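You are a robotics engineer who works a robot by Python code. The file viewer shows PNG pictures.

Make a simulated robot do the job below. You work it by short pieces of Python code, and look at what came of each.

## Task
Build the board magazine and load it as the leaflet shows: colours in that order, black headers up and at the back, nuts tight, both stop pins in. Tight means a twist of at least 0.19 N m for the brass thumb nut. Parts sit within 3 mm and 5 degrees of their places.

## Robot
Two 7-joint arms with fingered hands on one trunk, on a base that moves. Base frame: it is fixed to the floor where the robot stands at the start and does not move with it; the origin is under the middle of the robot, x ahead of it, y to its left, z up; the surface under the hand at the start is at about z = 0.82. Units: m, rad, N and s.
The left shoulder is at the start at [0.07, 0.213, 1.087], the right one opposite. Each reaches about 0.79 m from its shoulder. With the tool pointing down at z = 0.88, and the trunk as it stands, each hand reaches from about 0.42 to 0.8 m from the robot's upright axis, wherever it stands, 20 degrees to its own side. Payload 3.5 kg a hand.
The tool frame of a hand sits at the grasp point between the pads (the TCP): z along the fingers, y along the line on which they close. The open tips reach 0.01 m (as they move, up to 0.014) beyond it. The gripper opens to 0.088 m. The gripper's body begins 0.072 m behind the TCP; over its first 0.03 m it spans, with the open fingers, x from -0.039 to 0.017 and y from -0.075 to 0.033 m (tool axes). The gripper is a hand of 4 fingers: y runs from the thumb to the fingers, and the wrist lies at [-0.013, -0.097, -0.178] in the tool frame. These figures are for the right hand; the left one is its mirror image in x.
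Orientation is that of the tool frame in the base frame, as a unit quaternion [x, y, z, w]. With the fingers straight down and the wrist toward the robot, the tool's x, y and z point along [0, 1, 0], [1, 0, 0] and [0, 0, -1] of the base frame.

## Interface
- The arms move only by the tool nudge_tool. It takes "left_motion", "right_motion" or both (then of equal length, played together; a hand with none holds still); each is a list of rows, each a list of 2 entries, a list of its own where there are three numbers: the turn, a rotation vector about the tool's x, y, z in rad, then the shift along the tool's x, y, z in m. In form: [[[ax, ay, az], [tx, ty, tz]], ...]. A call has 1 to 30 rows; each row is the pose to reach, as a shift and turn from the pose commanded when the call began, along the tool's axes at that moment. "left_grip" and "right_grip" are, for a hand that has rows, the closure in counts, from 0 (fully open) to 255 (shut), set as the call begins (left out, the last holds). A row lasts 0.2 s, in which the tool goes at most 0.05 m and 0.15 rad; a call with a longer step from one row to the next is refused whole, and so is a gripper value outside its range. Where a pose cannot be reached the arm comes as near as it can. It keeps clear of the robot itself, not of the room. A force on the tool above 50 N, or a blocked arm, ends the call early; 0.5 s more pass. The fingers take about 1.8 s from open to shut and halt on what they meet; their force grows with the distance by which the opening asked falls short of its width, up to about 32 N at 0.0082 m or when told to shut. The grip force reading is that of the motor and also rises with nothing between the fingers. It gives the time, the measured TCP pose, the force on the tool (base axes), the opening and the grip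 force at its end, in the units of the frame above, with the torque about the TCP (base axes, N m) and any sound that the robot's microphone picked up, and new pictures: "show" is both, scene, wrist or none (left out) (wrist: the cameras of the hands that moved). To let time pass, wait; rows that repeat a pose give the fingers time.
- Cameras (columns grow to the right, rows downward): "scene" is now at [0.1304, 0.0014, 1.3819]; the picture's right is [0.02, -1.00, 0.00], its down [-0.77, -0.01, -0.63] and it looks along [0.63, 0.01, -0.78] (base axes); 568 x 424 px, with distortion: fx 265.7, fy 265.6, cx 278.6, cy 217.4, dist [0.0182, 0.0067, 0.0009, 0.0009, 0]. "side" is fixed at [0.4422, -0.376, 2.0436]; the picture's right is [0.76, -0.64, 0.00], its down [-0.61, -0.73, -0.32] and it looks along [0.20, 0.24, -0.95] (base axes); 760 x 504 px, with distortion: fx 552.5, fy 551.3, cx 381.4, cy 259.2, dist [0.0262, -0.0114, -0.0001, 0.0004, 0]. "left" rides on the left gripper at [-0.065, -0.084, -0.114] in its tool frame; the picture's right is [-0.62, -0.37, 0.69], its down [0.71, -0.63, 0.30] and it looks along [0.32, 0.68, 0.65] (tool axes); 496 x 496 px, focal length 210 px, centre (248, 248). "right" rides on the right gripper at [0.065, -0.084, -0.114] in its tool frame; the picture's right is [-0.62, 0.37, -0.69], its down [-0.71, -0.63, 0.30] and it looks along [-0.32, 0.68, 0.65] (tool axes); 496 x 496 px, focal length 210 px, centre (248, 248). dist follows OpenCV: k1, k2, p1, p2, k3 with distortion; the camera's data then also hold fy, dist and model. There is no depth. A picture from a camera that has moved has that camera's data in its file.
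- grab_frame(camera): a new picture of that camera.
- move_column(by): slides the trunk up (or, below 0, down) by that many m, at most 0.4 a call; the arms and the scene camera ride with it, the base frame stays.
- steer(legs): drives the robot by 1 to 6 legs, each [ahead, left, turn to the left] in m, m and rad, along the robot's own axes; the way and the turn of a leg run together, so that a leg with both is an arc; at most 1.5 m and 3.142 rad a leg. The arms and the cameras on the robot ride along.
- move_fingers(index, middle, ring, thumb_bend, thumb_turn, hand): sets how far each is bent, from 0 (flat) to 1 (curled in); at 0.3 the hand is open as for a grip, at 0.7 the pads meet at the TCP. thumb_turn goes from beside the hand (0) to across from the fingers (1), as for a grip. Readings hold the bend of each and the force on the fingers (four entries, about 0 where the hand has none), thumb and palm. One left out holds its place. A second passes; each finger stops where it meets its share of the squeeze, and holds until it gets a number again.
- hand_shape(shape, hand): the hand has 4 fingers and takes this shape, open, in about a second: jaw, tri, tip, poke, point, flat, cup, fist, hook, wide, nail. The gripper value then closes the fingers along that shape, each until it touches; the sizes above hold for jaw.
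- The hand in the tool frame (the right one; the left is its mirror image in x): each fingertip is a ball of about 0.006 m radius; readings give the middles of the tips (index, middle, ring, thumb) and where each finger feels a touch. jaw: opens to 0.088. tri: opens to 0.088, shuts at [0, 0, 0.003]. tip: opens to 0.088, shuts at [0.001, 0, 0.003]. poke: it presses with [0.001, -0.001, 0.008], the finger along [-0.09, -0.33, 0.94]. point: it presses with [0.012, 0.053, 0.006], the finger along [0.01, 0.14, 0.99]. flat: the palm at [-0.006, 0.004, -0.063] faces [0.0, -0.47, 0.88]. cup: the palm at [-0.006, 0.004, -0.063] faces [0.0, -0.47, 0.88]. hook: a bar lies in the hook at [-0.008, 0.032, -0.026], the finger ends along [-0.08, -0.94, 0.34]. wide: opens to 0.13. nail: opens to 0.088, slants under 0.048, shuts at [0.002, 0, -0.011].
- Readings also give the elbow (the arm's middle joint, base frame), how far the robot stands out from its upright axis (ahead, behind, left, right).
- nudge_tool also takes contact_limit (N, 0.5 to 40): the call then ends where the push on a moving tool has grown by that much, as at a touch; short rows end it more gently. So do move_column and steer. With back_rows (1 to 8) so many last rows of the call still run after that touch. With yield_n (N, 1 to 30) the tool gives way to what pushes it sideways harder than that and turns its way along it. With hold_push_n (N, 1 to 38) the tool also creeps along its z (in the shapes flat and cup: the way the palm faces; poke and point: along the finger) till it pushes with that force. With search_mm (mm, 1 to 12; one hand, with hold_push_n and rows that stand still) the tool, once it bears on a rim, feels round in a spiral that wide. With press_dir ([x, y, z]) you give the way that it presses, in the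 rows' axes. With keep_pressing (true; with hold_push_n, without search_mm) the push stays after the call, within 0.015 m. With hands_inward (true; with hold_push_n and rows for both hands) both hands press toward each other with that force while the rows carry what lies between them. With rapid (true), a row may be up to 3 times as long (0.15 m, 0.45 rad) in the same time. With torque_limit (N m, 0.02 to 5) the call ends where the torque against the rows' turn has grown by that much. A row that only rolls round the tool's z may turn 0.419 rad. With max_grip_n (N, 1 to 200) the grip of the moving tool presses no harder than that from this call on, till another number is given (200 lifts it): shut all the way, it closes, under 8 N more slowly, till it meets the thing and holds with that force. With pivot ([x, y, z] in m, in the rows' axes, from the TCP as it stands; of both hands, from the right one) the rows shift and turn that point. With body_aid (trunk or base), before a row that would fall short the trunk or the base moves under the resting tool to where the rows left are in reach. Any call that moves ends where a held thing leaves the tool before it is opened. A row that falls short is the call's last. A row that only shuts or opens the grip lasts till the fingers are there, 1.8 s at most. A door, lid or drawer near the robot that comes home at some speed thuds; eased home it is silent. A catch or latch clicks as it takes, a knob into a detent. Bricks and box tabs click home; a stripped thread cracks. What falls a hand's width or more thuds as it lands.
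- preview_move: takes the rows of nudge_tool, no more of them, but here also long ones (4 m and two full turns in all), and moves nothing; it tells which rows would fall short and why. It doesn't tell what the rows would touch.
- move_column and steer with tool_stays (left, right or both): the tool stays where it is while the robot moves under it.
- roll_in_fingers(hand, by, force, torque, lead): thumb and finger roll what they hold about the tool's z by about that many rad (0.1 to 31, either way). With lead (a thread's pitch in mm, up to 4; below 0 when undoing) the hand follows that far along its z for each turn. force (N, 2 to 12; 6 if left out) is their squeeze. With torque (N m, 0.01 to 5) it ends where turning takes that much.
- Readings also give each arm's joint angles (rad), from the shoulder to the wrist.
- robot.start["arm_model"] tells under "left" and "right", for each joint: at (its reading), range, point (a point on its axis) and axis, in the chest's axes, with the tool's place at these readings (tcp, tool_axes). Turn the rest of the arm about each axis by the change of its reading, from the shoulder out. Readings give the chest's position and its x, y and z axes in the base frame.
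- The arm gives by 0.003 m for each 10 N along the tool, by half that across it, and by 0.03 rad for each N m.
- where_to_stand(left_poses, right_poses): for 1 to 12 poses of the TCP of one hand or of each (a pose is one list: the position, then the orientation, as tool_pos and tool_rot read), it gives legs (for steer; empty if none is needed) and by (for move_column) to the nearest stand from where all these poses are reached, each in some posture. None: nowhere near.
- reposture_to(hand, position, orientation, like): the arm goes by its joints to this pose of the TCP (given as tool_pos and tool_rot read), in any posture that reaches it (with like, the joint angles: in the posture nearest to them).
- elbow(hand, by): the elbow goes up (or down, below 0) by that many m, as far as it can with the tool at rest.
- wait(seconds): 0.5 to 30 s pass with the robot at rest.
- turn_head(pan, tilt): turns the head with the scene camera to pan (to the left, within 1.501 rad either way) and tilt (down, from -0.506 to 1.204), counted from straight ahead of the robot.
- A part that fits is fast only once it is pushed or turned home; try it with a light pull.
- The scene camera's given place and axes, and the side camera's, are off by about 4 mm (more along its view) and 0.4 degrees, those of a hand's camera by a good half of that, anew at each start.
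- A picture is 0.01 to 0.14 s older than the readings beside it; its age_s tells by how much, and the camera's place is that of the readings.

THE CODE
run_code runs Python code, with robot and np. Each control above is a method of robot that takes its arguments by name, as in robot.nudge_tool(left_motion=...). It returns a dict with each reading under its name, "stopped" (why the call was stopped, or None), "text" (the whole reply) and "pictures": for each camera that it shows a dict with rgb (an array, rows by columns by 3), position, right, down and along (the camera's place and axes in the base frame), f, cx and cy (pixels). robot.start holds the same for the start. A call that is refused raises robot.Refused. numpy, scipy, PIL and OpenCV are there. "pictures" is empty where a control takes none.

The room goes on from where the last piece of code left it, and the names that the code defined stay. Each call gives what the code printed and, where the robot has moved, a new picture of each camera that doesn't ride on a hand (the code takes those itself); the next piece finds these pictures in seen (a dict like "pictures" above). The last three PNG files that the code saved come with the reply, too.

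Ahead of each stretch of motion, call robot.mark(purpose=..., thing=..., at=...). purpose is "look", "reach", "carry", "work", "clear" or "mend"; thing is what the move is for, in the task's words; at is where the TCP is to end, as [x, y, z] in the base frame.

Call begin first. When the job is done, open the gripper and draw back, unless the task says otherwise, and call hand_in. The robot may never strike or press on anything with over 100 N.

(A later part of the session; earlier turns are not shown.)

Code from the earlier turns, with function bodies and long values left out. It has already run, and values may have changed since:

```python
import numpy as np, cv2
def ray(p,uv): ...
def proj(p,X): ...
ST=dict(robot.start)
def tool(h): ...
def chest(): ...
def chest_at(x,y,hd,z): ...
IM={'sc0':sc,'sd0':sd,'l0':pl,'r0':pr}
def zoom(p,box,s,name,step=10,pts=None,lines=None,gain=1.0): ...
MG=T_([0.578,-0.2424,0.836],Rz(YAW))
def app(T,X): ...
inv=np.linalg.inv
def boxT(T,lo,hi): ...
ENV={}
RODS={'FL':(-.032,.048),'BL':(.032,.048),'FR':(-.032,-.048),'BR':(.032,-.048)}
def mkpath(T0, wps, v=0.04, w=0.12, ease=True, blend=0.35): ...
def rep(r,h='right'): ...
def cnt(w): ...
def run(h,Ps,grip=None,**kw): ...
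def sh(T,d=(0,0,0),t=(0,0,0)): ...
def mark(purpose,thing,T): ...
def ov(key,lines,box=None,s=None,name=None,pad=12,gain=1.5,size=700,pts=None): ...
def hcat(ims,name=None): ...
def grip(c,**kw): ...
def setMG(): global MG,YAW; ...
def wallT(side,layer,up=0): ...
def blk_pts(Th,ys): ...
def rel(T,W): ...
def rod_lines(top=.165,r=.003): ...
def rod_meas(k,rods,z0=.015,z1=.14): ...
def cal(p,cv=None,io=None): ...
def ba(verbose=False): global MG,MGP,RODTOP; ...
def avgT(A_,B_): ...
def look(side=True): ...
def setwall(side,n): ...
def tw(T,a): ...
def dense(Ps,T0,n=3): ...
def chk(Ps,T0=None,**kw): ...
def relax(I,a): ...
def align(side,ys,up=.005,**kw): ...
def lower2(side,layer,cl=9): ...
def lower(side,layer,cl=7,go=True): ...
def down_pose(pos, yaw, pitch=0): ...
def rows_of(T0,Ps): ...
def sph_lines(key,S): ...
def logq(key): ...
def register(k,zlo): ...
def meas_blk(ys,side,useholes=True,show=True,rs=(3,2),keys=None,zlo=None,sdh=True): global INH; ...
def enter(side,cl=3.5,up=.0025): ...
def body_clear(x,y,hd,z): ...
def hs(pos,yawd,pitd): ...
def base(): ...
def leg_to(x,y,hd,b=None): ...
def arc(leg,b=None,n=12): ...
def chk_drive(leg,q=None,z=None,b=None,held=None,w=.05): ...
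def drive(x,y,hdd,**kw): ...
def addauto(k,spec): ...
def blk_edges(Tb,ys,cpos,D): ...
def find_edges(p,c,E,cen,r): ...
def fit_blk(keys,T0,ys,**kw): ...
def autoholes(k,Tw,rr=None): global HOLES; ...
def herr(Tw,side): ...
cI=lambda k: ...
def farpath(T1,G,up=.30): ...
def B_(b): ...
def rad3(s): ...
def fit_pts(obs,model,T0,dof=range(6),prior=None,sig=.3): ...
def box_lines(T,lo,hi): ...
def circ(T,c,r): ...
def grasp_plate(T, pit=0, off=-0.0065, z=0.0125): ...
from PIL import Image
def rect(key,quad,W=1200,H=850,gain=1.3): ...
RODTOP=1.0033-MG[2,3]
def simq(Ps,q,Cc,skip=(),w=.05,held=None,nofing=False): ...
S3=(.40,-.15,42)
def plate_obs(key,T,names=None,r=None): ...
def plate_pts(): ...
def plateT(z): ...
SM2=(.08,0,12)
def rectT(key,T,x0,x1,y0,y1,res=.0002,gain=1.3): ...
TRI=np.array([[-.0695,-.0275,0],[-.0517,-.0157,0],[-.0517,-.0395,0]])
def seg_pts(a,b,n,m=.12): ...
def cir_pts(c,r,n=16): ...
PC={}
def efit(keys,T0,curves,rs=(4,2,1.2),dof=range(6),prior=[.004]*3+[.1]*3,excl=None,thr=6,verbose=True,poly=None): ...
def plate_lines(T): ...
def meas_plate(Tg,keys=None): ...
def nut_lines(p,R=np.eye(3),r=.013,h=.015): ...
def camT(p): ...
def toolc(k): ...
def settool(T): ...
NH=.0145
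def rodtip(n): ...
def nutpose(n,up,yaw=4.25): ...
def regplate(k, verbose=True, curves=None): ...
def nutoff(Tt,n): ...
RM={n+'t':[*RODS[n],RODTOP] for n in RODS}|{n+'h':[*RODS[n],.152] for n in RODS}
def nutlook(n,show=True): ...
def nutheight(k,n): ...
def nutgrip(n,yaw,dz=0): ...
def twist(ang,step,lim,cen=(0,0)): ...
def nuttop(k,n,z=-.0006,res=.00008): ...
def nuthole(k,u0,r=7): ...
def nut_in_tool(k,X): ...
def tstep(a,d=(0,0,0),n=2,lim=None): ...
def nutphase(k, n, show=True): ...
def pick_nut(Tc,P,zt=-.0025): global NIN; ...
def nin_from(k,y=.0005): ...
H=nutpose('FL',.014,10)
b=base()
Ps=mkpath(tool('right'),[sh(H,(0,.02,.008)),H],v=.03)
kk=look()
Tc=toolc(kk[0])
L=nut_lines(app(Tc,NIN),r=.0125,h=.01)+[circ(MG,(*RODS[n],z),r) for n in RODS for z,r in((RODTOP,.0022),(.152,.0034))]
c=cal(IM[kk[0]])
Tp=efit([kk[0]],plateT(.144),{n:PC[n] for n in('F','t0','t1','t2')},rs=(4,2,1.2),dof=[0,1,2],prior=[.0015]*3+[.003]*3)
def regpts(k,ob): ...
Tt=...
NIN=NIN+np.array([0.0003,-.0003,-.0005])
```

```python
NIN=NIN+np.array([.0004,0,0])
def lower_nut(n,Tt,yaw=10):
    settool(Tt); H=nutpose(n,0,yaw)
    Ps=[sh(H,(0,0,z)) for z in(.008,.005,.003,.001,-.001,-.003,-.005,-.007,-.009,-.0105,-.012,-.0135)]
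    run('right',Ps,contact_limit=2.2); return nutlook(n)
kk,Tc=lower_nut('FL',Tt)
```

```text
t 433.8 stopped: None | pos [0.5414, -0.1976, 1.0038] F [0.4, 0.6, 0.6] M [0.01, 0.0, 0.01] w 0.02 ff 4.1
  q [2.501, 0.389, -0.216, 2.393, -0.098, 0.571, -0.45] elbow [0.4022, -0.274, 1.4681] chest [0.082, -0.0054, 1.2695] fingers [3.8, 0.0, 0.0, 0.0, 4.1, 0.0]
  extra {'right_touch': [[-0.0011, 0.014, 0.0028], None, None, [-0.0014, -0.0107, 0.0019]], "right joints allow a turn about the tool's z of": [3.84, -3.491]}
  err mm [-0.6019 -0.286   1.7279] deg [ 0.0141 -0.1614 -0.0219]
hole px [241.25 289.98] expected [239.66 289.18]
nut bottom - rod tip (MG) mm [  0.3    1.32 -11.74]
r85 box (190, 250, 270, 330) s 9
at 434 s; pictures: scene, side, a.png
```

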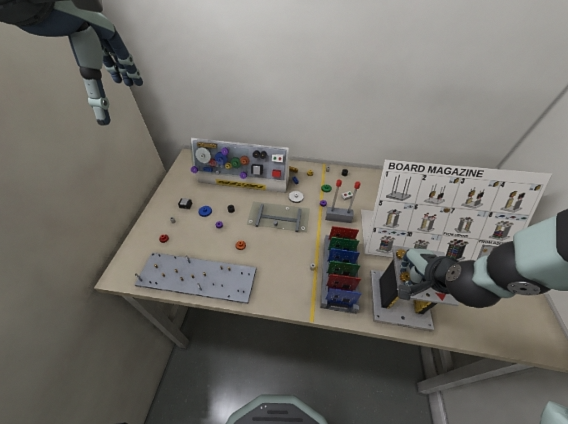

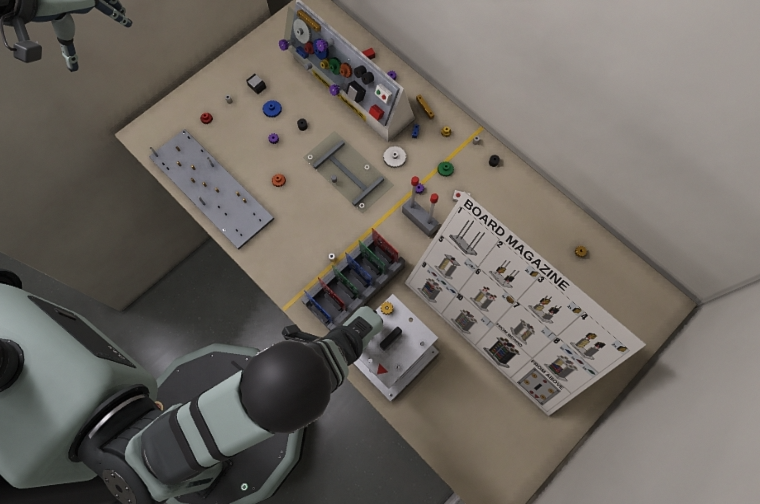

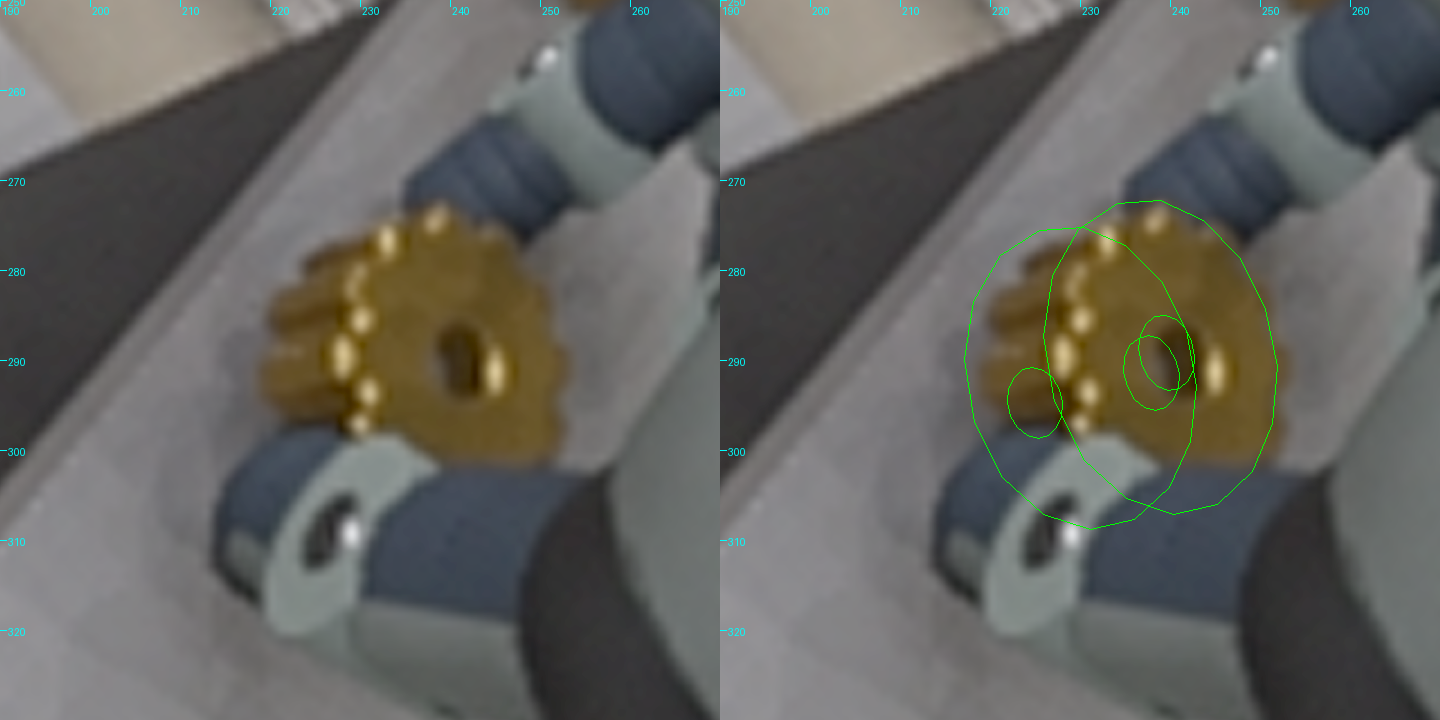

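```python
print(app(inv(Tc),rodtip('FL'))); nutheight(kk[0],'FL')
def rundown(n,Tc,x=0.0003):
    settool(Tc); d=app(inv(Tc),rodtip(n)); T0=tool('right'); Tn=sh(T0,t=(d[0]-x,d[1]-.0003,0))
    mark('work','brass thumb nut',sh(Tn,(0,0,-.004)))
    run('right',[Tn,Tn],grip=cnt(.026),max_grip_n=200)
    r=rep(robot.roll_in_fingers(hand='right',by=31,force=7,torque=.05,lead=1.1)); print(r['right_fingertips'])
    kk=look(); Tc=toolc(kk[0]); R=Tc[:3,:3]; print('yaw',np.degrees(np.arctan2(R[1,1],R[0,1])),'rod in tool',app(inv(Tc),rodtip(n)))
    ov(kk[0],nut_lines(rodtip(n)-[0,0,.0006],r=.0125,h=.01),box=(195,250,275,330),s=7,name='a.png'); return kk,Tc
kk,Tc=rundown('FL',Tc)
```

```text
[-0.0028 -0.0002  0.0005]
nut top over rod tip mm 3.7 (miss 0.6 px)
t 434.6 stopped: None | pos [0.5416, -0.1998, 1.0016] F [-0.2, 0.5, 0.6] M [0.0, 0.02, -0.02] w 0.0224 ff 0.0
  q [2.499, 0.4, -0.225, 2.393, -0.105, 0.571, -0.466] elbow [0.3991, -0.2771, 1.4667] chest [0.0825, -0.0055, 1.2694] fingers [0.6, 0.1, 0.0, 0.1, 0.0, 0.1]
  extra {'right_touch': [[0.0003, 0.0139, 0.0041], None, None, None], "right joints allow a turn about the tool's z of": [3.84, -3.491]}
  err mm [-0.62   -0.6709 -2.2287] deg [-0.0319 -0.1371 -0.0039]
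t 490.3 stopped: the twist at the wrist rose to the torque asked for | pos [0.5411, -0.1997, 0.9982] F [-0.2, -0.1, 0.1] M [0.04, -0.01, -0.04] w 0.0275 ff 0.1
  q [2.485, 0.403, -0.223, 2.388, -0.108, 0.579, -0.471] elbow [0.3988, -0.2791, 1.466] chest [0.0828, -0.0049, 1.2696] fingers [0.1, 0.0, 0.0, 0.0, 0.0, 0.1]
  extra {'left_mean force': [-0.01, -0.23, -0.06], 'right_mean force': [0.02, 0.07, -0.04], 'fingers rolled': 20.263, 'strokes': 27}
[[-0.001, 0.022, 0.0037], [-0.0074, -0.003, -0.0386], [-0.0211, -0.0051, -0.0468], [0.0015, -0.0202, 0.0021]]
yaw 9.910472876461299 rod in tool [ 0.0017  0.001  -0.0035]
r86 box (195, 250, 275, 330) s 7
at 490 s; pictures: scene, side, a.png
```

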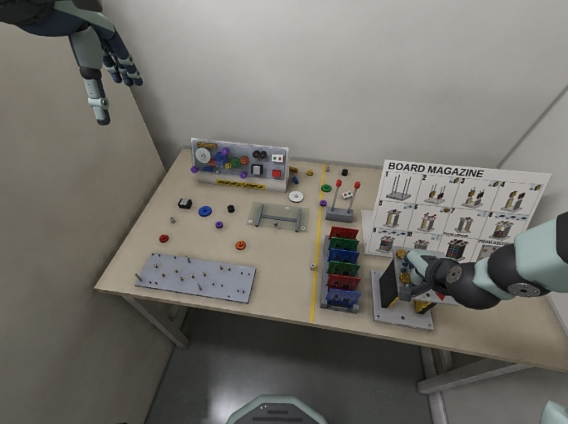

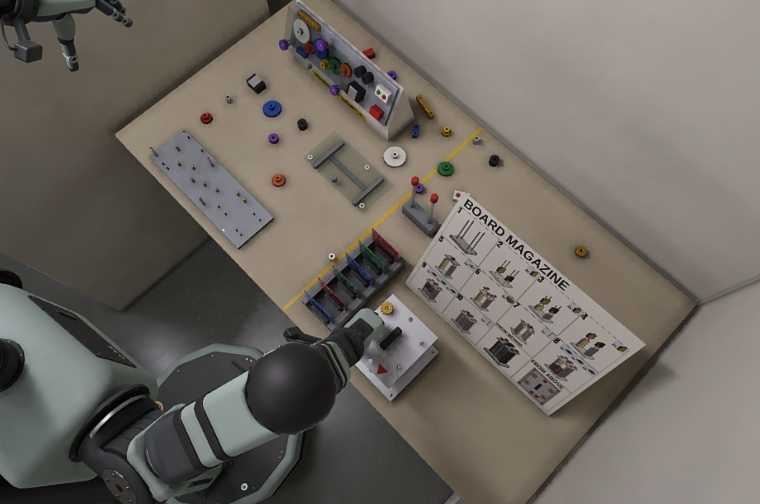

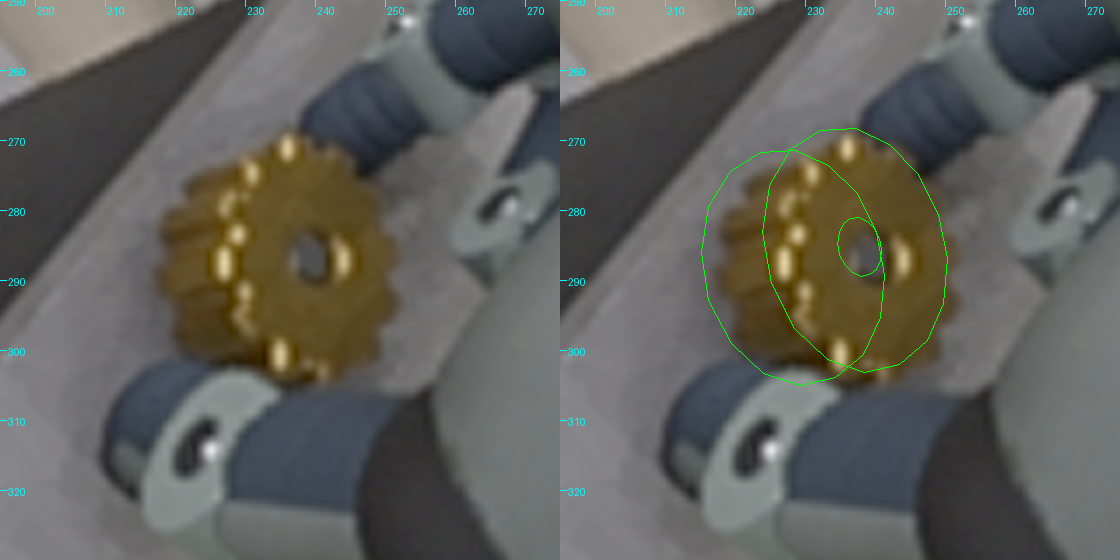

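```python
def nutpix(k):
    u=nuthole(k,proj(cal(IM[k]),app(toolc(k),[.001,.0005,-.0035]))[0],8); return u
def pix2tool(k,u,z):
    o,v=ray(cal(IM[k]),u); Tc=toolc(k); o=app(inv(Tc),o); v=Tc[:3,:3].T@v; return o+v*(z-o[2])/v[2]
for k in('r69','r78','r79',kk[0]): u=nutpix(k); print(k,u,pix2tool(k,u,-.004), toolc(k)[2,3],IM[k]['tool'][2,3])
nutphase(kk[0],'FL')
```

```text
r69 [239.1571 290.1782] [-0.0005 -0.002  -0.004 ] 1.0001880525171993 1.0021
r78 [239.156  285.2701] [ 0.0014  0.0009 -0.004 ] 0.9984993032307671 0.9975
r79 [238.3816 285.882 ] [ 0.0017  0.0001 -0.004 ] 0.9988100144771643 0.9981
r86 [239.1323 286.7057] [ 0.0009  0.     -0.004 ] 0.9998030333712786 0.9982
nut seen off by mm [ 0.14 -1.47  0.  ]
r86 ribs, phase deg [(12, np.float64(22.9), np.float64(142.1)), (13, np.float64(19.3), np.float64(139.5))]
at 490 s; pictures: none, as the robot has not moved
```

```python
def tighten(n,dx,dy=0,dz=0,tq=.24,by=1.2):
    if dx or dy or dz: tstep(0,(dx,dy,dz))
    r=rep(robot.roll_in_fingers(hand='right',by=by,force=12,torque=tq,lead=1.0)); print(r['right_fingertips'])
    kk=look(); Tc=toolc(kk[0]); R=Tc[:3,:3]; print('yaw',np.degrees(np.arctan2(R[1,1],R[0,1])),'rod in tool',app(inv(Tc),rodtip(n)))
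    ov(kk[0],nut_lines(rodtip(n)-[0,0,.0006],r=.0125,h=.01),box=(195,250,275,330),s=7,name='a.png'); nutphase(kk[0],n); return kk,Tc
kk,Tc=tighten('FL',-.002)
```

```text
t 491.3 None yaw 10.0 M [0.01, 0.01, -0.01] F tool [-0.5 -0.5 -0.3] ff [0.0, 0.0, 0.0, 0.1, 0.0, 0.0] 
    tips [[-0.0003, 0.0218, 0.0025], [-0.0074, -0.003, -0.0386], [-0.0215, -0.0061, -0.0463], [-0.0005, -0.0221, 0.0016]] touch None
t 543.8 stopped: the twist at the wrist rose to the torque asked for | pos [0.5454, -0.1861, 0.9997] F [0.0, -0.6, -0.1] M [0.05, -0.02, -0.02] w 0.04 ff 0.1
  q [2.499, 0.522, -0.281, 2.32, -0.302, 0.391, -0.93] elbow [0.3962, -0.3107, 1.4555] chest [0.0827, -0.0046, 1.2696] fingers [0.0, 0.0, 0.1, 0.0, 0.1, 0.0]
  extra {'fingers rolled': 0.785, 'strokes': 2}
[[-0.0001, 0.0261, 0.0028], [-0.0085, -0.0026, -0.0402], [-0.0203, -0.0066, -0.048], [0.0004, -0.0276, 0.0035]]
yaw 28.27231281203635 rod in tool [-0.0106 -0.0078 -0.0026]
r87 box (195, 250, 275, 330) s 7
nut seen off by mm [-1.29  0.48  0.  ]
r87 ribs, phase deg [(12, np.float64(1.1), np.float64(96.9)), (11, np.float64(0.7), np.float64(82.8))]
at 544 s; pictures: scene, side, a.png
```

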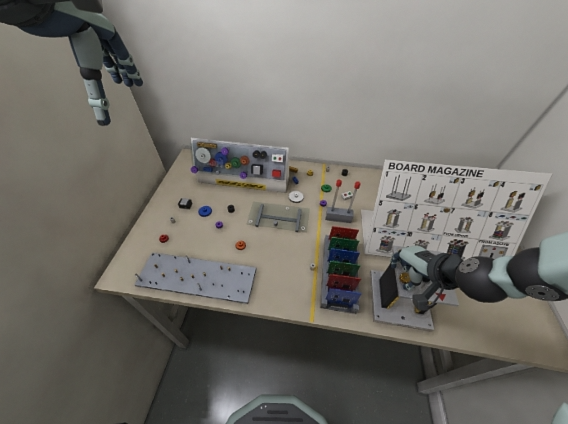

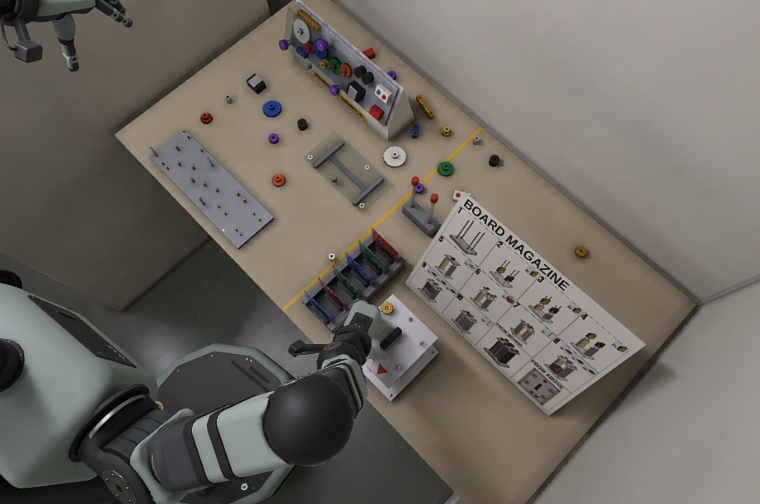

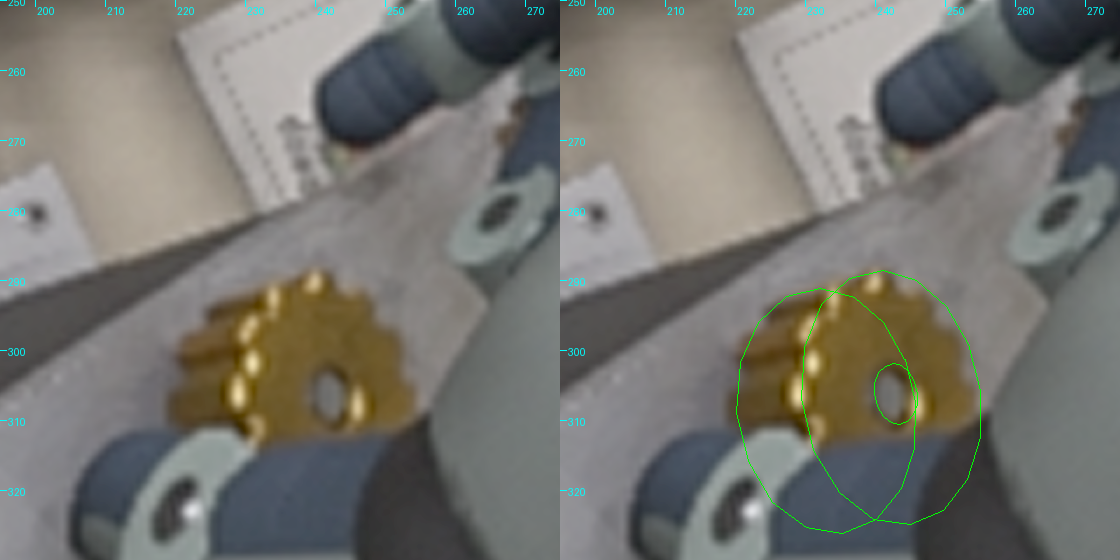

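```python
ENV['nutFL']=boxT(MG,[-.032-.0125,.048-.0125,.152],[-.032+.0125,.048+.0125,.167])
N3=np.array([1.0634,-.3524,.8345]); N4=np.array([.9775,-.3640,.8345])
q_now=np.array(ST['right_joint angles']); T_now=Tc.copy(); ZC=ST['chest position'][2]; b=base()
for nm,N in(('N3',N3),('N4',N4)):
  out=[]
  for s in [(.40,-.15,42),(.39,-.22,45),(.39,-.25,35),(.41,-.2,25),(.42,-.15,15),(.39,-.28,50),(.41,-.1,25)]:
    for yw in (-110,-90,-70,-45,-20,0,30):
      Cc=chest_at(*rad3(s),ZC); D=down_pose(N+[0,0,-.003],np.radians(yw)); Tpost=sh(D,(0,0,.315)); Tpre=B_(b)@inv(B_(rad3(s)))@Tpost
      P1=mkpath(T_now,[sh(T_now,(0,0,.04)),Tpre]); q1,e1,m1,w1=simq(P1,q_now,chest(),w=.04)
      P2=mkpath(Tpost,[D]); q,e,m,w=simq(P2,q1,Cc,w=.045,skip=('table',))
      if max(e,e1)<.002: out.append((w[0][0],s,yw,len(P1),round(m,2),w[0][1:3],q.round(2).tolist(),body_clear(*rad3(s),ZC)[1][1]))
  out.sort(reverse=True)
  for o in out[:14]: print(nm,o)
hcat([zoom(IM['r50'],(0,380,260,496),4,None,gain=1.4)],'a.png')
```

```text
N3 (0.049, (0.4, -0.15, 42), -45, 17, 0.31, ('leaflet', 'fore'), [1.72, 0.62, -0.24, 1.47, 0.35, 0.19, 0.9], 0.041)
N3 (0.041, (0.39, -0.22, 45), -45, 18, 0.36, ('leaflet', 'fore'), [1.7, 0.5, -0.24, 1.45, 0.39, 0.09, 1.05], 0.051)
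N3 (0.037, (0.39, -0.28, 50), -45, 19, 0.38, ('leaflet', 'fore'), [1.69, 0.47, -0.24, 1.46, 0.41, 0.03, 1.15], 0.047)
N3 (0.036, (0.41, -0.1, 25), -45, 15, 0.44, ('leaflet', 'fore'), [1.66, 0.35, -0.16, 1.31, 0.36, 0.08, 0.84], 0.057)
N3 (0.036, (0.41, -0.1, 25), -70, 19, 0.55, ('wallB', 'cam'), [1.57, 0.27, -0.16, 1.1, 0.5, -0.31, 1.21], 0.057)
N3 (0.036, (0.4, -0.15, 42), -20, 14, 0.14, ('leaflet', 'fore'), [1.84, 0.88, -0.2, 1.54, 0.13, 0.44, 0.2], 0.041)
N3 (0.036, (0.4, -0.15, 42), -70, 21, 0.46, ('wallB', 'cam'), [1.64, 0.52, -0.25, 1.3, 0.43, -0.21, 1.32], 0.041)
N3 (0.036, (0.39, -0.22, 45), -70, 21, 0.51, ('wallB', 'cam'), [1.62, 0.44, -0.23, 1.25, 0.46, -0.32, 1.4], 0.051)
N3 (0.036, (0.39, -0.28, 50), -70, 22, 0.52, ('wallB', 'cam'), [1.62, 0.43, -0.23, 1.25, 0.47, -0.38, 1.48], 0.047)
N3 (0.034, (0.39, -0.22, 45), -20, 14, 0.21, ('leaflet', 'fore'), [1.78, 0.7, -0.21, 1.55, 0.2, 0.4, 0.46], 0.051)
N3 (0.033, (0.39, -0.28, 50), 0, 12, 0.1, ('leaflet', 'fore'), [1.86, 0.89, -0.18, 1.6, 0.02, 0.49, -0.04], 0.047)
N3 (0.033, (0.39, -0.28, 50), -20, 15, 0.23, ('leaflet', 'fore'), [1.77, 0.63, -0.22, 1.58, 0.26, 0.38, 0.62], 0.047)
N3 (0.027, (0.41, -0.2, 25), -70, 19, 0.38, ('leaflet', 'fore'), [1.53, 0.07, -0.14, 1.0, 0.58, -0.47, 1.31], 0.065)
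N3 (0.027, (0.39, -0.22, 45), 0, 11, 0.09, ('leaflet', 'fore'), [1.86, 0.96, -0.16, 1.55, -0.04, 0.44, -0.21], 0.051)
N4 (0.029, (0.4, -0.15, 42), -90, 24, 0.4, ('leafstand', 'finger'), [1.7, 0.46, -0.29, 1.57, 0.41, -0.26, 1.71], 0.041)
N4 (0.024, (0.39, -0.22, 45), -90, 24, 0.43, ('leaflet', 'fore'), [1.69, 0.38, -0.26, 1.53, 0.42, -0.37, 1.81], 0.051)
N4 (0.023, (0.41, -0.1, 25), -90, 21, 0.45, ('leaflet', 'fore'), [1.66, 0.23, -0.19, 1.41, 0.49, -0.34, 1.61], 0.057)
N4 (0.022, (0.41, -0.1, 25), -110, 24, 0.47, ('leafstand', 'finger'), [1.61, 0.27, -0.16, 1.22, 0.53, -0.65, 1.79], 0.057)
N4 (0.022, (0.41, -0.2, 25), -110, 24, 0.33, ('leafstand', 'finger'), [1.59, 0.08, -0.09, 1.14, 0.59, -0.79, 1.9], 0.065)
N4 (0.022, (0.4, -0.15, 42), -110, 27, 0.47, ('leafstand', 'finger'), [1.67, 0.52, -0.26, 1.41, 0.42, -0.55, 1.91], 0.041)
N4 (0.022, (0.39, -0.22, 45), -110, 27, 0.5, ('leafstand', 'finger'), [1.67, 0.46, -0.21, 1.37, 0.44, -0.65, 2.0], 0.051)
N4 (0.022, (0.39, -0.25, 35), -110, 26, 0.41, ('leafstand', 'finger'), [1.59, 0.2, -0.1, 1.15, 0.56, -0.82, 1.96], 0.071)
N4 (0.022, (0.39, -0.28, 50), -110, 28, 0.5, ('leafstand', 'finger'), [1.67, 0.46, -0.19, 1.37, 0.43, -0.7, 2.08], 0.047)
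N4 (0.02, (0.39, -0.28, 50), -90, 25, 0.43, ('leaflet', 'fore'), [1.7, 0.37, -0.24, 1.53, 0.42, -0.43, 1.89], 0.047)
N4 (0.017, (0.42, -0.15, 15), -110, 23, 0.25, ('leaflet', 'fore'), [1.54, -0.03, -0.09, 1.02, 0.64, -0.82, 1.79], 0.068)
N4 (0.012, (0.4, -0.15, 42), -70, 21, 0.31, ('leaflet', 'fore'), [1.72, 0.46, -0.31, 1.7, 0.41, 0.06, 1.48], 0.041)
N4 (0.011, (0.41, -0.2, 25), -90, 21, 0.3, ('leaflet', 'fore'), [1.65, 0.03, -0.12, 1.34, 0.55, -0.5, 1.73], 0.065)
N4 (0.009, (0.39, -0.25, 35), -90, 23, 0.37, ('leaflet', 'fore'), [1.65, 0.14, -0.14, 1.35, 0.53, -0.54, 1.79], 0.071)
at 544 s; pictures: a.png
```

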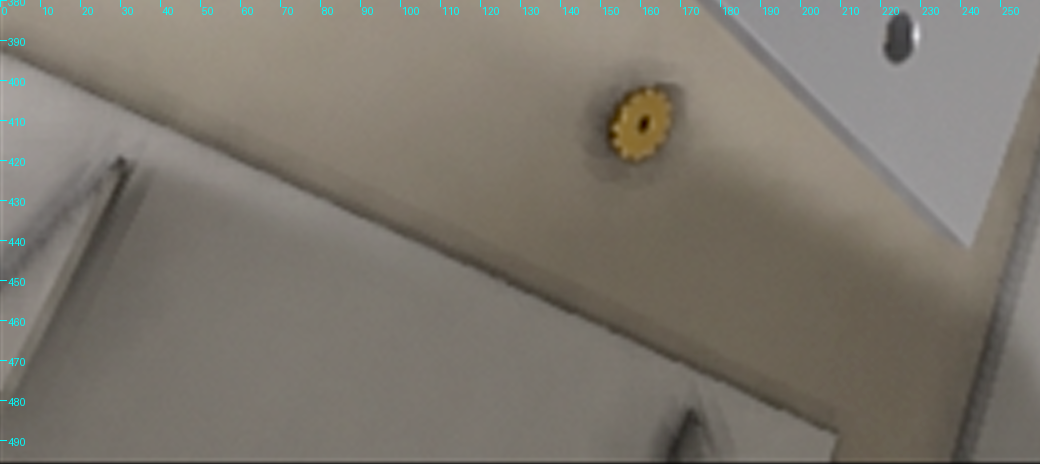

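```python
def go_far(N,yw,rise=.04):
    T0=tool('right'); b=base(); D=down_pose(N+[0,0,-.003],np.radians(yw)); Tpost=sh(D,(0,0,.315)); Tpre=B_(b)@inv(B_(rad3(S3)))@Tpost
    P1=mkpath(T0,[sh(T0,(0,0,rise)),sh(T0,(0,0,rise+.02)),Tpre],w=.14); q1=chk(P1,w=.04); chk_drive(leg_to(*rad3(S3)),q=q1,w=.04)
    return P1,D
settool(Tc)
P1,D3=go_far(N3,-45)
mark('reach','brass thumb nut',D3)
run('right',P1)
kA=look()
drive(*S3)
Ps=mkpath(tool('right'),[sh(D3,(0,0,.025))]); chk(Ps,w=.045)
kk=look(); nut_in_tool(kk[0],N3); nut_in_tool(kk[0],N4)
Image.fromarray(IM[kk[0]]['rgb']).save('b.png')
```

```text
48 rows; ik err 0.0002; margin 0.09; q [ 2.7   0.3  -0.71  1.86  0.37 -0.26  0.59] elbow [ 0.35  -0.271  1.511] 
   [(0.001, 'nutFL', 'finger', 0), (0.009, 'nutBL', 'finger', 0), (0.009, 'plate', 'finger', 0), (0.011, 'rodFL', 'finger', 0), (0.018, 'rodBL', 'finger', 0), (0.041, 'handle', 'finger', 4)]
drive [ 0.222 -0.277  0.52 ] [(0.041, 'column'), (0.051, 'leaflet', 'finger'), (0.061, 'wallB', 'finger'), (0.097, 'wallR', 'finger'), (0.163, 'head', 'upper', 'L')] end tcp [ 1.0614 -0.3555  1.1475]
t 547.6 stopped: None | pos [0.5565, -0.512, 1.1465] F [0.0, -0.1, 0.5] M [-0.02, -0.03, 0.01] w 0.04 ff 0.1
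  q [2.616, 0.204, -0.838, 1.868, 0.176, -0.272, 0.67] elbow [0.366, -0.2422, 1.5047] chest [0.0825, -0.0049, 1.2696] fingers [0.0, 0.0, 0.0, 0.0, 0.0, 0.0]
  extra {"right joints allow a turn about the tool's z of": [2.269, -2.443]}
  err mm [ 1.7766 -0.8049  0.    ] deg [-0.212  -0.1439  0.0837]
t 550.5 stopped: None | pos [1.0649, -0.35, 1.1465] F [0.4, -0.4, -0.3] M [0.03, 0.02, 0.0] w 0.04 ff 0.1
  q [2.616, 0.204, -0.838, 1.868, 0.176, -0.271, 0.668] elbow [0.7652, -0.2102, 1.5061] chest [0.4026, -0.1461, 1.2701] fingers [0.1, 0.0, 0.0, 0.1, 0.0, 0.0]
  base [0.3986, -0.1464, 0.737] 42.226989501141674
27 rows; ik err 0.0002; margin 0.36; q [ 1.79  0.53 -0.41  1.57  0.24  0.18  0.98] elbow [ 0.887 -0.209  1.298] 
   [(0.028, 'table', 'finger', 26), (0.056, 'leaflet', 'fore', 26), (0.056, 'wallB', 'finger', 0), (0.125, 'leafstand', 'finger', 26), (0.139, 'chest', 'upper', 0), (0.161, 'head', 'upper', 0)]
nut seen off by mm [-0.02  0.29  0.  ]
nut seen off by mm [0.58 1.78 0.  ]
at 550 s; pictures: scene, side, b.png
```

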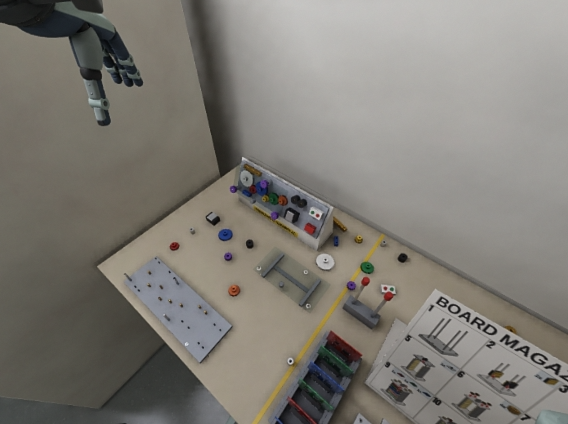

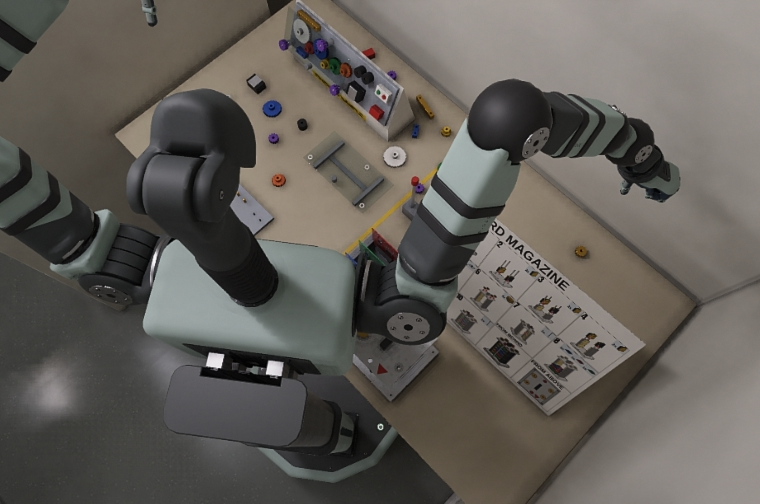

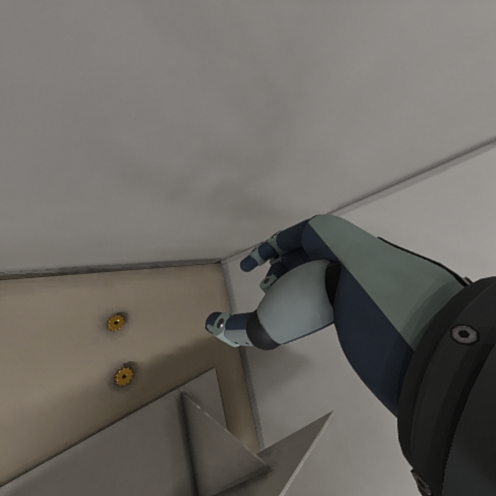

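```python
run('right',Ps)
kk=look(); Tc=toolc(kk[0]); nt,P=nut_in_tool(kk[0],N3); print(nt); _,P4=nut_in_tool(kk[0],N4); print(P4)
im0=ov(kk[0],nut_lines(P,r=.0125,h=.01),size=400,pad=25,name='b.png')
if np.hypot(*nt[:2])<.006:
    kk=pick_nut(Tc,P); NIN=nin_from(kk[0]); print(NIN)
```

```text
t 553.2 stopped: None | pos [1.0615, -0.3521, 0.8565] F [0.2, 0.2, 0.5] M [0.02, -0.03, 0.01] w 0.04 ff 0.2
  q [1.803, 0.539, -0.403, 1.574, 0.248, 0.183, 0.965] elbow [0.8841, -0.2128, 1.2996] chest [0.4007, -0.1467, 1.2696] fingers [0.0, 0.0, 0.0, 0.0, 0.1, 0.0]
  extra {"right joints allow a turn about the tool's z of": [1.571, -1.92]}
  err mm [-1.9  0.3  0. ] deg [-0.2118 -0.0877  0.178 ]
nut seen off by mm [ 0.25 -0.04  0.  ]
[0.0007 0.0018 0.0231]
nut seen off by mm [0.08 1.35 0.  ]
[ 0.9776 -0.3626  0.8345]
r90 box (172, 250, 254, 333) s 4
t 554.7 stopped: None | pos [1.0631, -0.3543, 0.8314] F [-1.0, 0.5, -0.2] M [-0.02, -0.02, -0.02] w 0.04 ff 0.1
  q [1.703, 0.552, -0.353, 1.491, 0.25, 0.18, 0.984] elbow [0.8844, -0.2116, 1.2732] chest [0.4007, -0.1466, 1.2696] fingers [0.0, 0.0, 0.0, 0.0, 0.0, 0.1]
  extra {"right joints allow a turn about the tool's z of": [1.396, -1.745]}
  err mm [-0.5459 -1.8599 -0.6   ] deg [ 0.      0.     -0.0943]
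t 556.4 stopped: None | pos [1.063, -0.3545, 0.8314] F [0.1, 0.1, -0.7] M [0.04, 0.01, 0.0] w 0.0208 ff 10.4
  q [1.703, 0.552, -0.354, 1.491, 0.25, 0.18, 0.984] elbow [0.8844, -0.2116, 1.2732] chest [0.4007, -0.1467, 1.2696] fingers [9.3, 0.0, 0.1, 0.0, 9.3, 0.0]
  extra {'left_mean force': [0.3, -0.08, -0.15], 'right_mean force': [-0.11, -0.15, -0.07], 'right_touch': [[0.0011, 0.0115, 0.0035], None, None, [-0.0001, -0.0122, 0.0009]], "right joints allow a turn about the tool's z of": [1.396, -1.745]}
nut seen off by mm [ 0.3  -0.63  0.  ]
NIN [ 0.0007 -0.0002 -0.0029] [-0.0001, 0.0153, 0.0024] [0.0002, -0.0154, 0.0026]
r91 box (200, 255, 265, 322) s 5
[ 0.0001  0.0005 -0.0019]
at 556 s; pictures: scene, side, b.png, a.png
```

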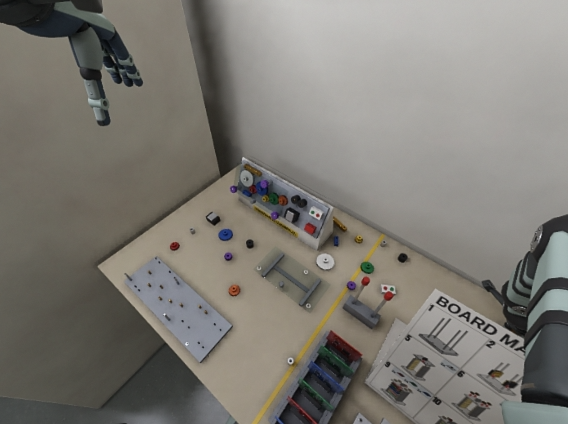

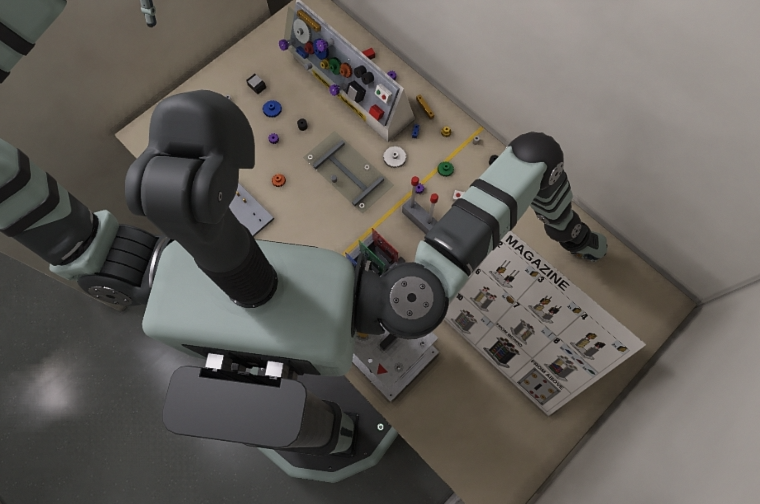

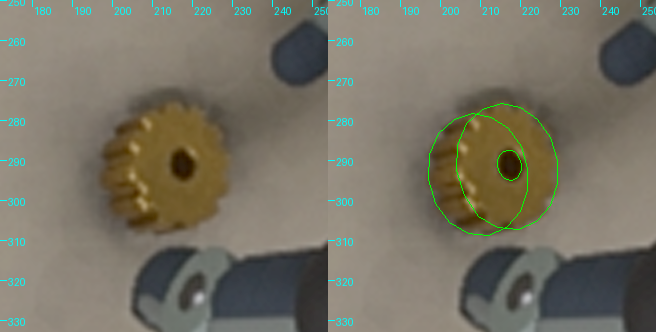

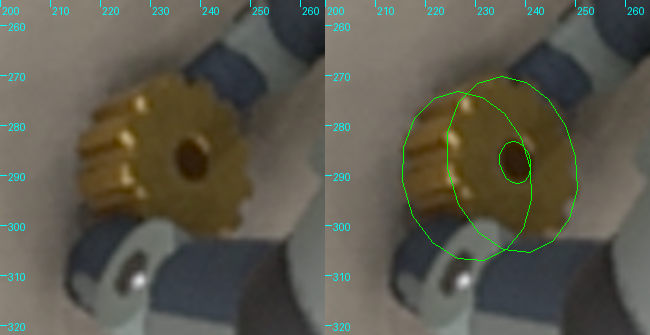

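```python
NIN=nin_from(kk[0],.0002)
def bring_back(n,yw,stand):
    T0=tool('right'); Tup=sh(T0,(0,0,.32)); Ps=mkpath(T0,[Tup]); held=np.array([NIN+[0,0,NH]])
    q1=chk(Ps,w=.025,skip=('table',)); chk_drive(leg_to(*rad3(stand)),q=q1,w=.025,held=held)
    mark('carry','brass thumb nut',nutpose(n,-.011,yw))
    r=run('right',Ps)
    if r['stopped']: return
    r=drive(*stand)
    if r['stopped']: return
    H=nutpose(n,.016,yw); Ps=mkpath(tool('right'),[sh(H,(0,-.02,.02)),H],v=.035); chk(Ps,w=.025,held=held)
    run('right',Ps)
    kk=look(); Tc=toolc(kk[0]); print(nin_from(kk[0],.0002)); nutoff(Tc,n)
    L=nut_lines(app(Tc,NIN),r=.0125,h=.01)+[circ(MG,(*RODS[m],z),r) for m in RODS for z,r in((RODTOP,.0022),(.152,.0034))]+plate_lines(plateT(.144))
    ov(kk[0],L,box=(60,215,330,480),s=3,name='a.png',gain=1.2); ov(kk[0],L,box=(190,255,260,325),s=9,name='b.png',gain=1.2); return kk,Tc
kk,Tc=bring_back('BR',-15,SM2)
```

```text
30 rows; ik err 0.0002; margin 0.33; q [ 2.63  0.21 -0.83  1.86  0.2  -0.29  0.65] elbow [ 0.765 -0.217  1.508] 
   [(0.05, 'leaflet', 'fore', 0), (0.061, 'wallB', 'finger', 0), (0.127, 'leafstand', 'hand', 0), (0.139, 'chest', 'upper', 29), (0.159, 'head', 'upper', 29), (0.191, 'pin2', 'fore', 0)]
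drive [-0.219  0.279 -0.528] [(0.042, 'column'), (0.054, 'leaflet', 'held'), (0.057, 'leaflet', 'finger'), (0.062, 'wallB', 'finger'), (0.095, 'wallB', 'held')] end tcp [ 0.5492 -0.5123  1.153 ]
t 559.3 stopped: None | pos [1.0658, -0.3542, 1.1519] F [0.5, 0.0, -0.7] M [0.0, 0.02, 0.0] w 0.0198 ff 10.0
  q [2.641, 0.211, -0.84, 1.861, 0.194, -0.29, 0.642] elbow [0.7644, -0.2195, 1.5073] chest [0.3998, -0.1461, 1.2674] fingers [8.9, 0.0, 0.0, 0.0, 8.7, 0.1]
  extra {'right_touch': [[0.0007, 0.012, 0.0037], None, None, [-0.0001, -0.0118, 0.0019]], "right joints allow a turn about the tool's z of": [2.094, -2.443]}
  err mm [ 2.1649 -0.4875  0.2683] deg [-0.0439 -0.0873 -0.0246]
t 562.2 stopped: None | pos [0.5412, -0.5204, 1.152] F [0.5, -0.9, -1.1] M [0.01, -0.01, 0.0] w 0.0198 ff 10.5
  q [2.639, 0.213, -0.84, 1.859, 0.192, -0.288, 0.642] elbow [0.3565, -0.2439, 1.5086] chest [0.0821, 0.0046, 1.2672] fingers [8.9, 0.0, 0.1, 0.1, 8.8, 0.0]
  extra {'right_touch': [[0.0006, 0.0119, 0.0035], None, None, [0.0004, -0.0121, 0.002]]}
  base [0.0796, 0.0037, 0.185] 10.599719209920229
33 rows; ik err 0.0002; margin 0.33; q [ 2.44  0.15 -0.46  2.1  -0.15  0.3   0.07] elbow [ 0.402 -0.209  1.472] 
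   [(0.016, 'rodBR*', 'held', 32), (0.023, 'rodBR', 'finger', 32), (0.031, 'plate*', 'held', 32), (0.034, 'handle', 'finger', 32), (0.034, 'plate', 'finger', 32), (0.039, 'stackR*', 'held', 32)]
t 565.4 stopped: None | pos [0.6151, -0.2896, 1.0308] F [0.1, -0.3, -0.7] M [0.0, 0.0, -0.03] w 0.0198 ff 10.1
  q [2.45, 0.157, -0.454, 2.11, -0.148, 0.309, 0.061] elbow [0.401, -0.2107, 1.4739] chest [0.0836, 0.0031, 1.2676] fingers [8.7, 0.1, 0.0, 0.0, 8.7, 0.1]
  extra {'right_touch': [[0.001, 0.012, 0.0026], None, None, [-0.0002, -0.0112, 0.0018]], "right joints allow a turn about the tool's z of": [3.84, -3.665]}
  err mm [ 1.9624  0.4373 -0.7229] deg [ 0.1606 -0.0211  0.2978]
[ 0.0015  0.0002 -0.002 ]
nut bottom - rod tip (MG) mm [ 1.34  1.   14.75]
r92 box (60, 215, 330, 480) s 3
r92 box (190, 255, 260, 325) s 9
at 565 s; pictures: scene, side, a.png, b.png
```

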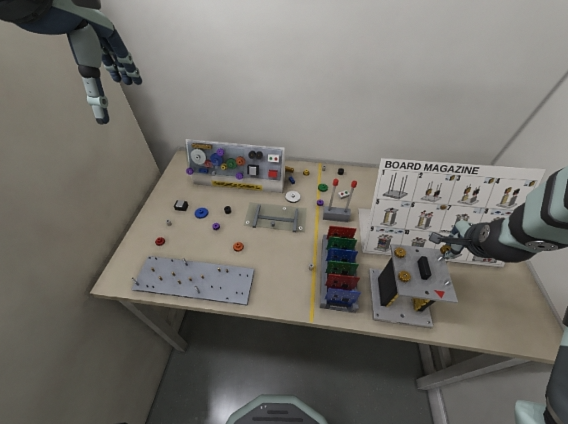

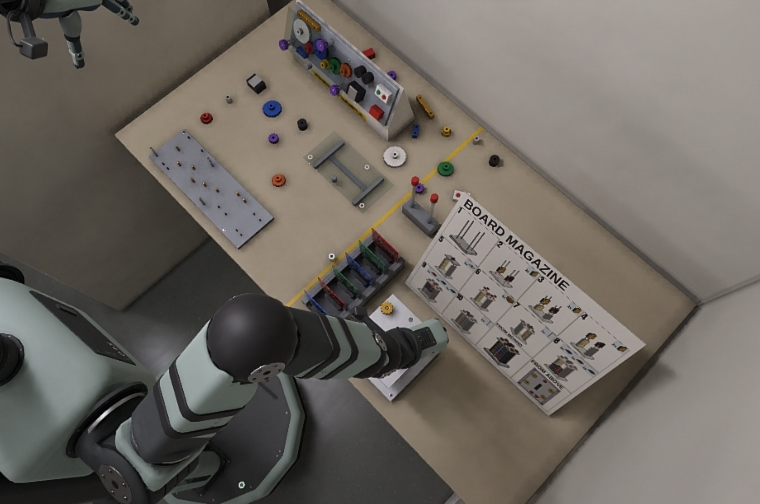

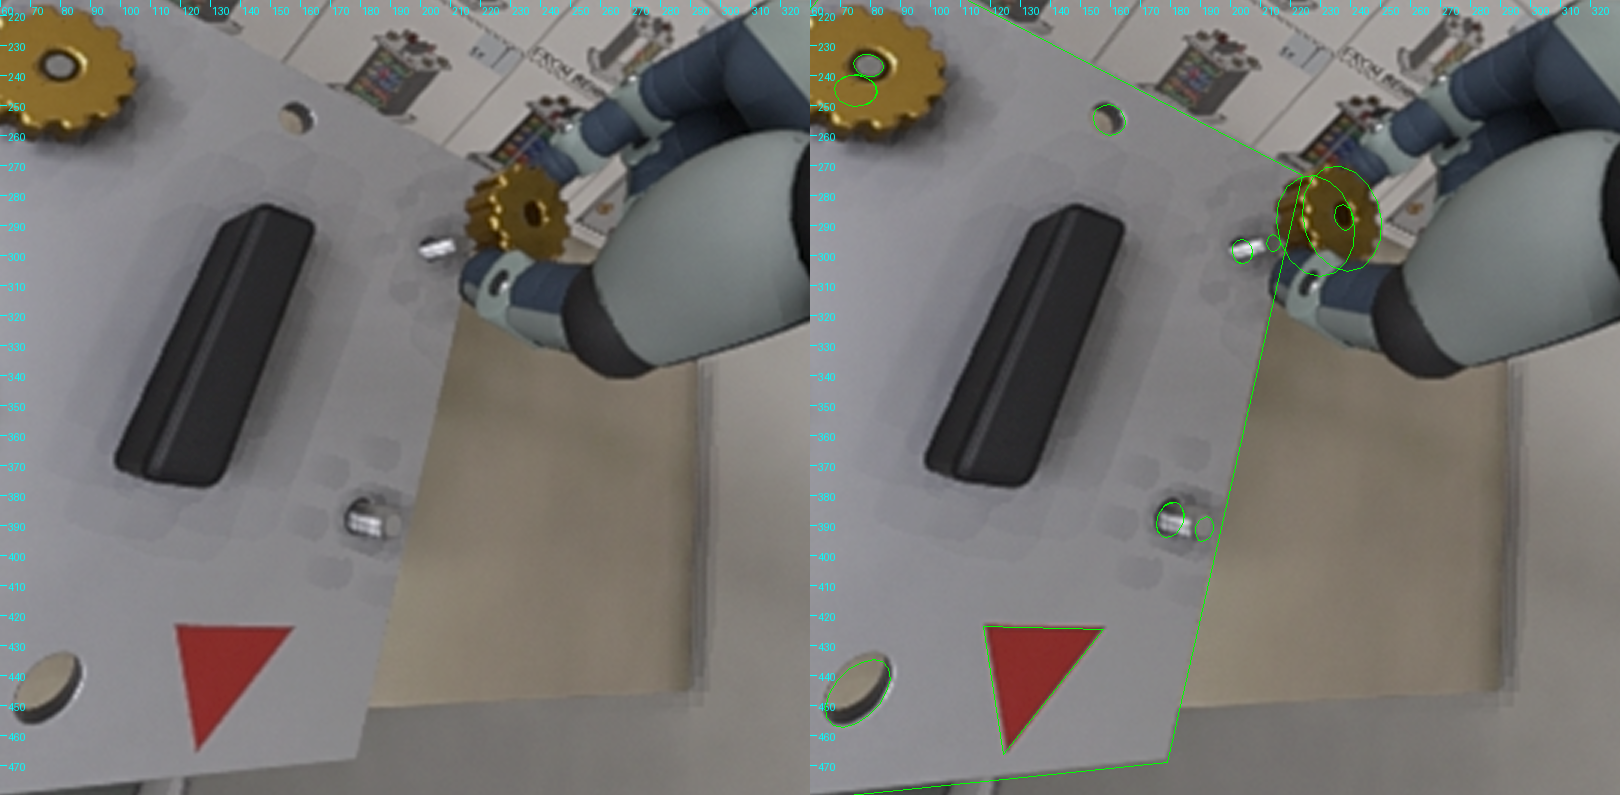

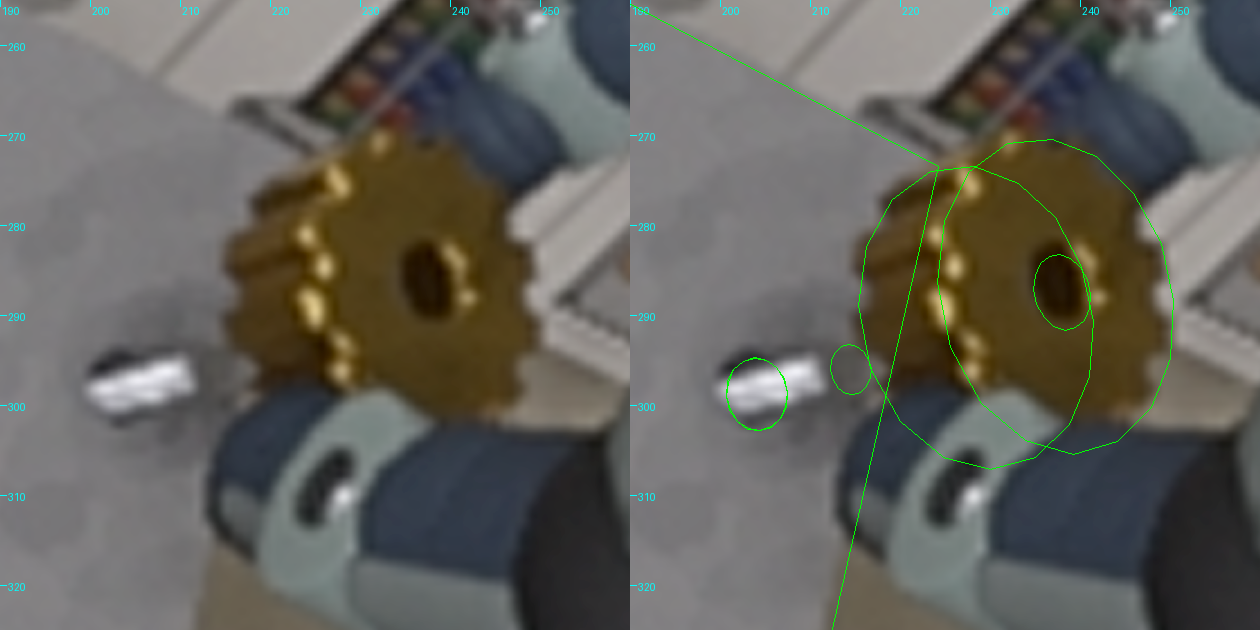

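```python
def regplate2(k,names=('F','B','t0','t1','t2','eB','eR','eF')):
    Tp=efit([k],plateT(.144),{n:PC[n] for n in names},rs=(3,2,1.2),prior=[.0015]*3+[.003]*3); rel(Tp,plateT(.144)); return plateT(.144)@inv(Tp)@toolc(k)
Tt=regplate2(kk[0]); NIN=nin_from(kk[0],.0001); print(NIN); nutoff(Tt,'BR')
Tt2=regpts(kk[0],{'BRh':(203.6,298.1),'FRh':(179.8,387.3),'FRt':(190.7,389.8),'BLn':(79.7,237),'B':(158.8,254.3)}); nutoff(Tt2,'BR')
```

```text
r92 {'F': (12, -0.19, 0.19), 'B': (15, -0.12, 0.19), 't0': (5, -0.91, 0.91), 't1': (8, -0.33, 0.33), 't2': (8, 1.14, 1.14), 'eB': (15, -0.58, 0.58), 'eR': (15, 0.22, 0.22), 'eF': (13, -0.14, 0.2)}
sd [0.12 0.1  0.2  4.77 4.41 1.79]
pos mm [ 0.27  0.5  -0.29] rot deg [ 0.47 -0.13  0.18]
[ 0.0016  0.0001 -0.0022]
nut bottom - rod tip (MG) mm [ 1.3   1.84 15.23]
res px {'r92BRh': (-0.0, 0.1), 'r92FRh': (-0.1, -0.4), 'r92FRt': (0.2, 0.1), 'r92BLn': (-0.3, -0.2), 'r92B': (0.6, 0.3)} sd [0.46 0.46 0.4  2.78 2.83 2.03]
pos mm [ 0.52  0.1  -1.03] rot deg [0.   0.03 0.01]
nut bottom - rod tip (MG) mm [ 1.03  2.1  15.68]
at 565 s; pictures: none, as the robot has not moved
```

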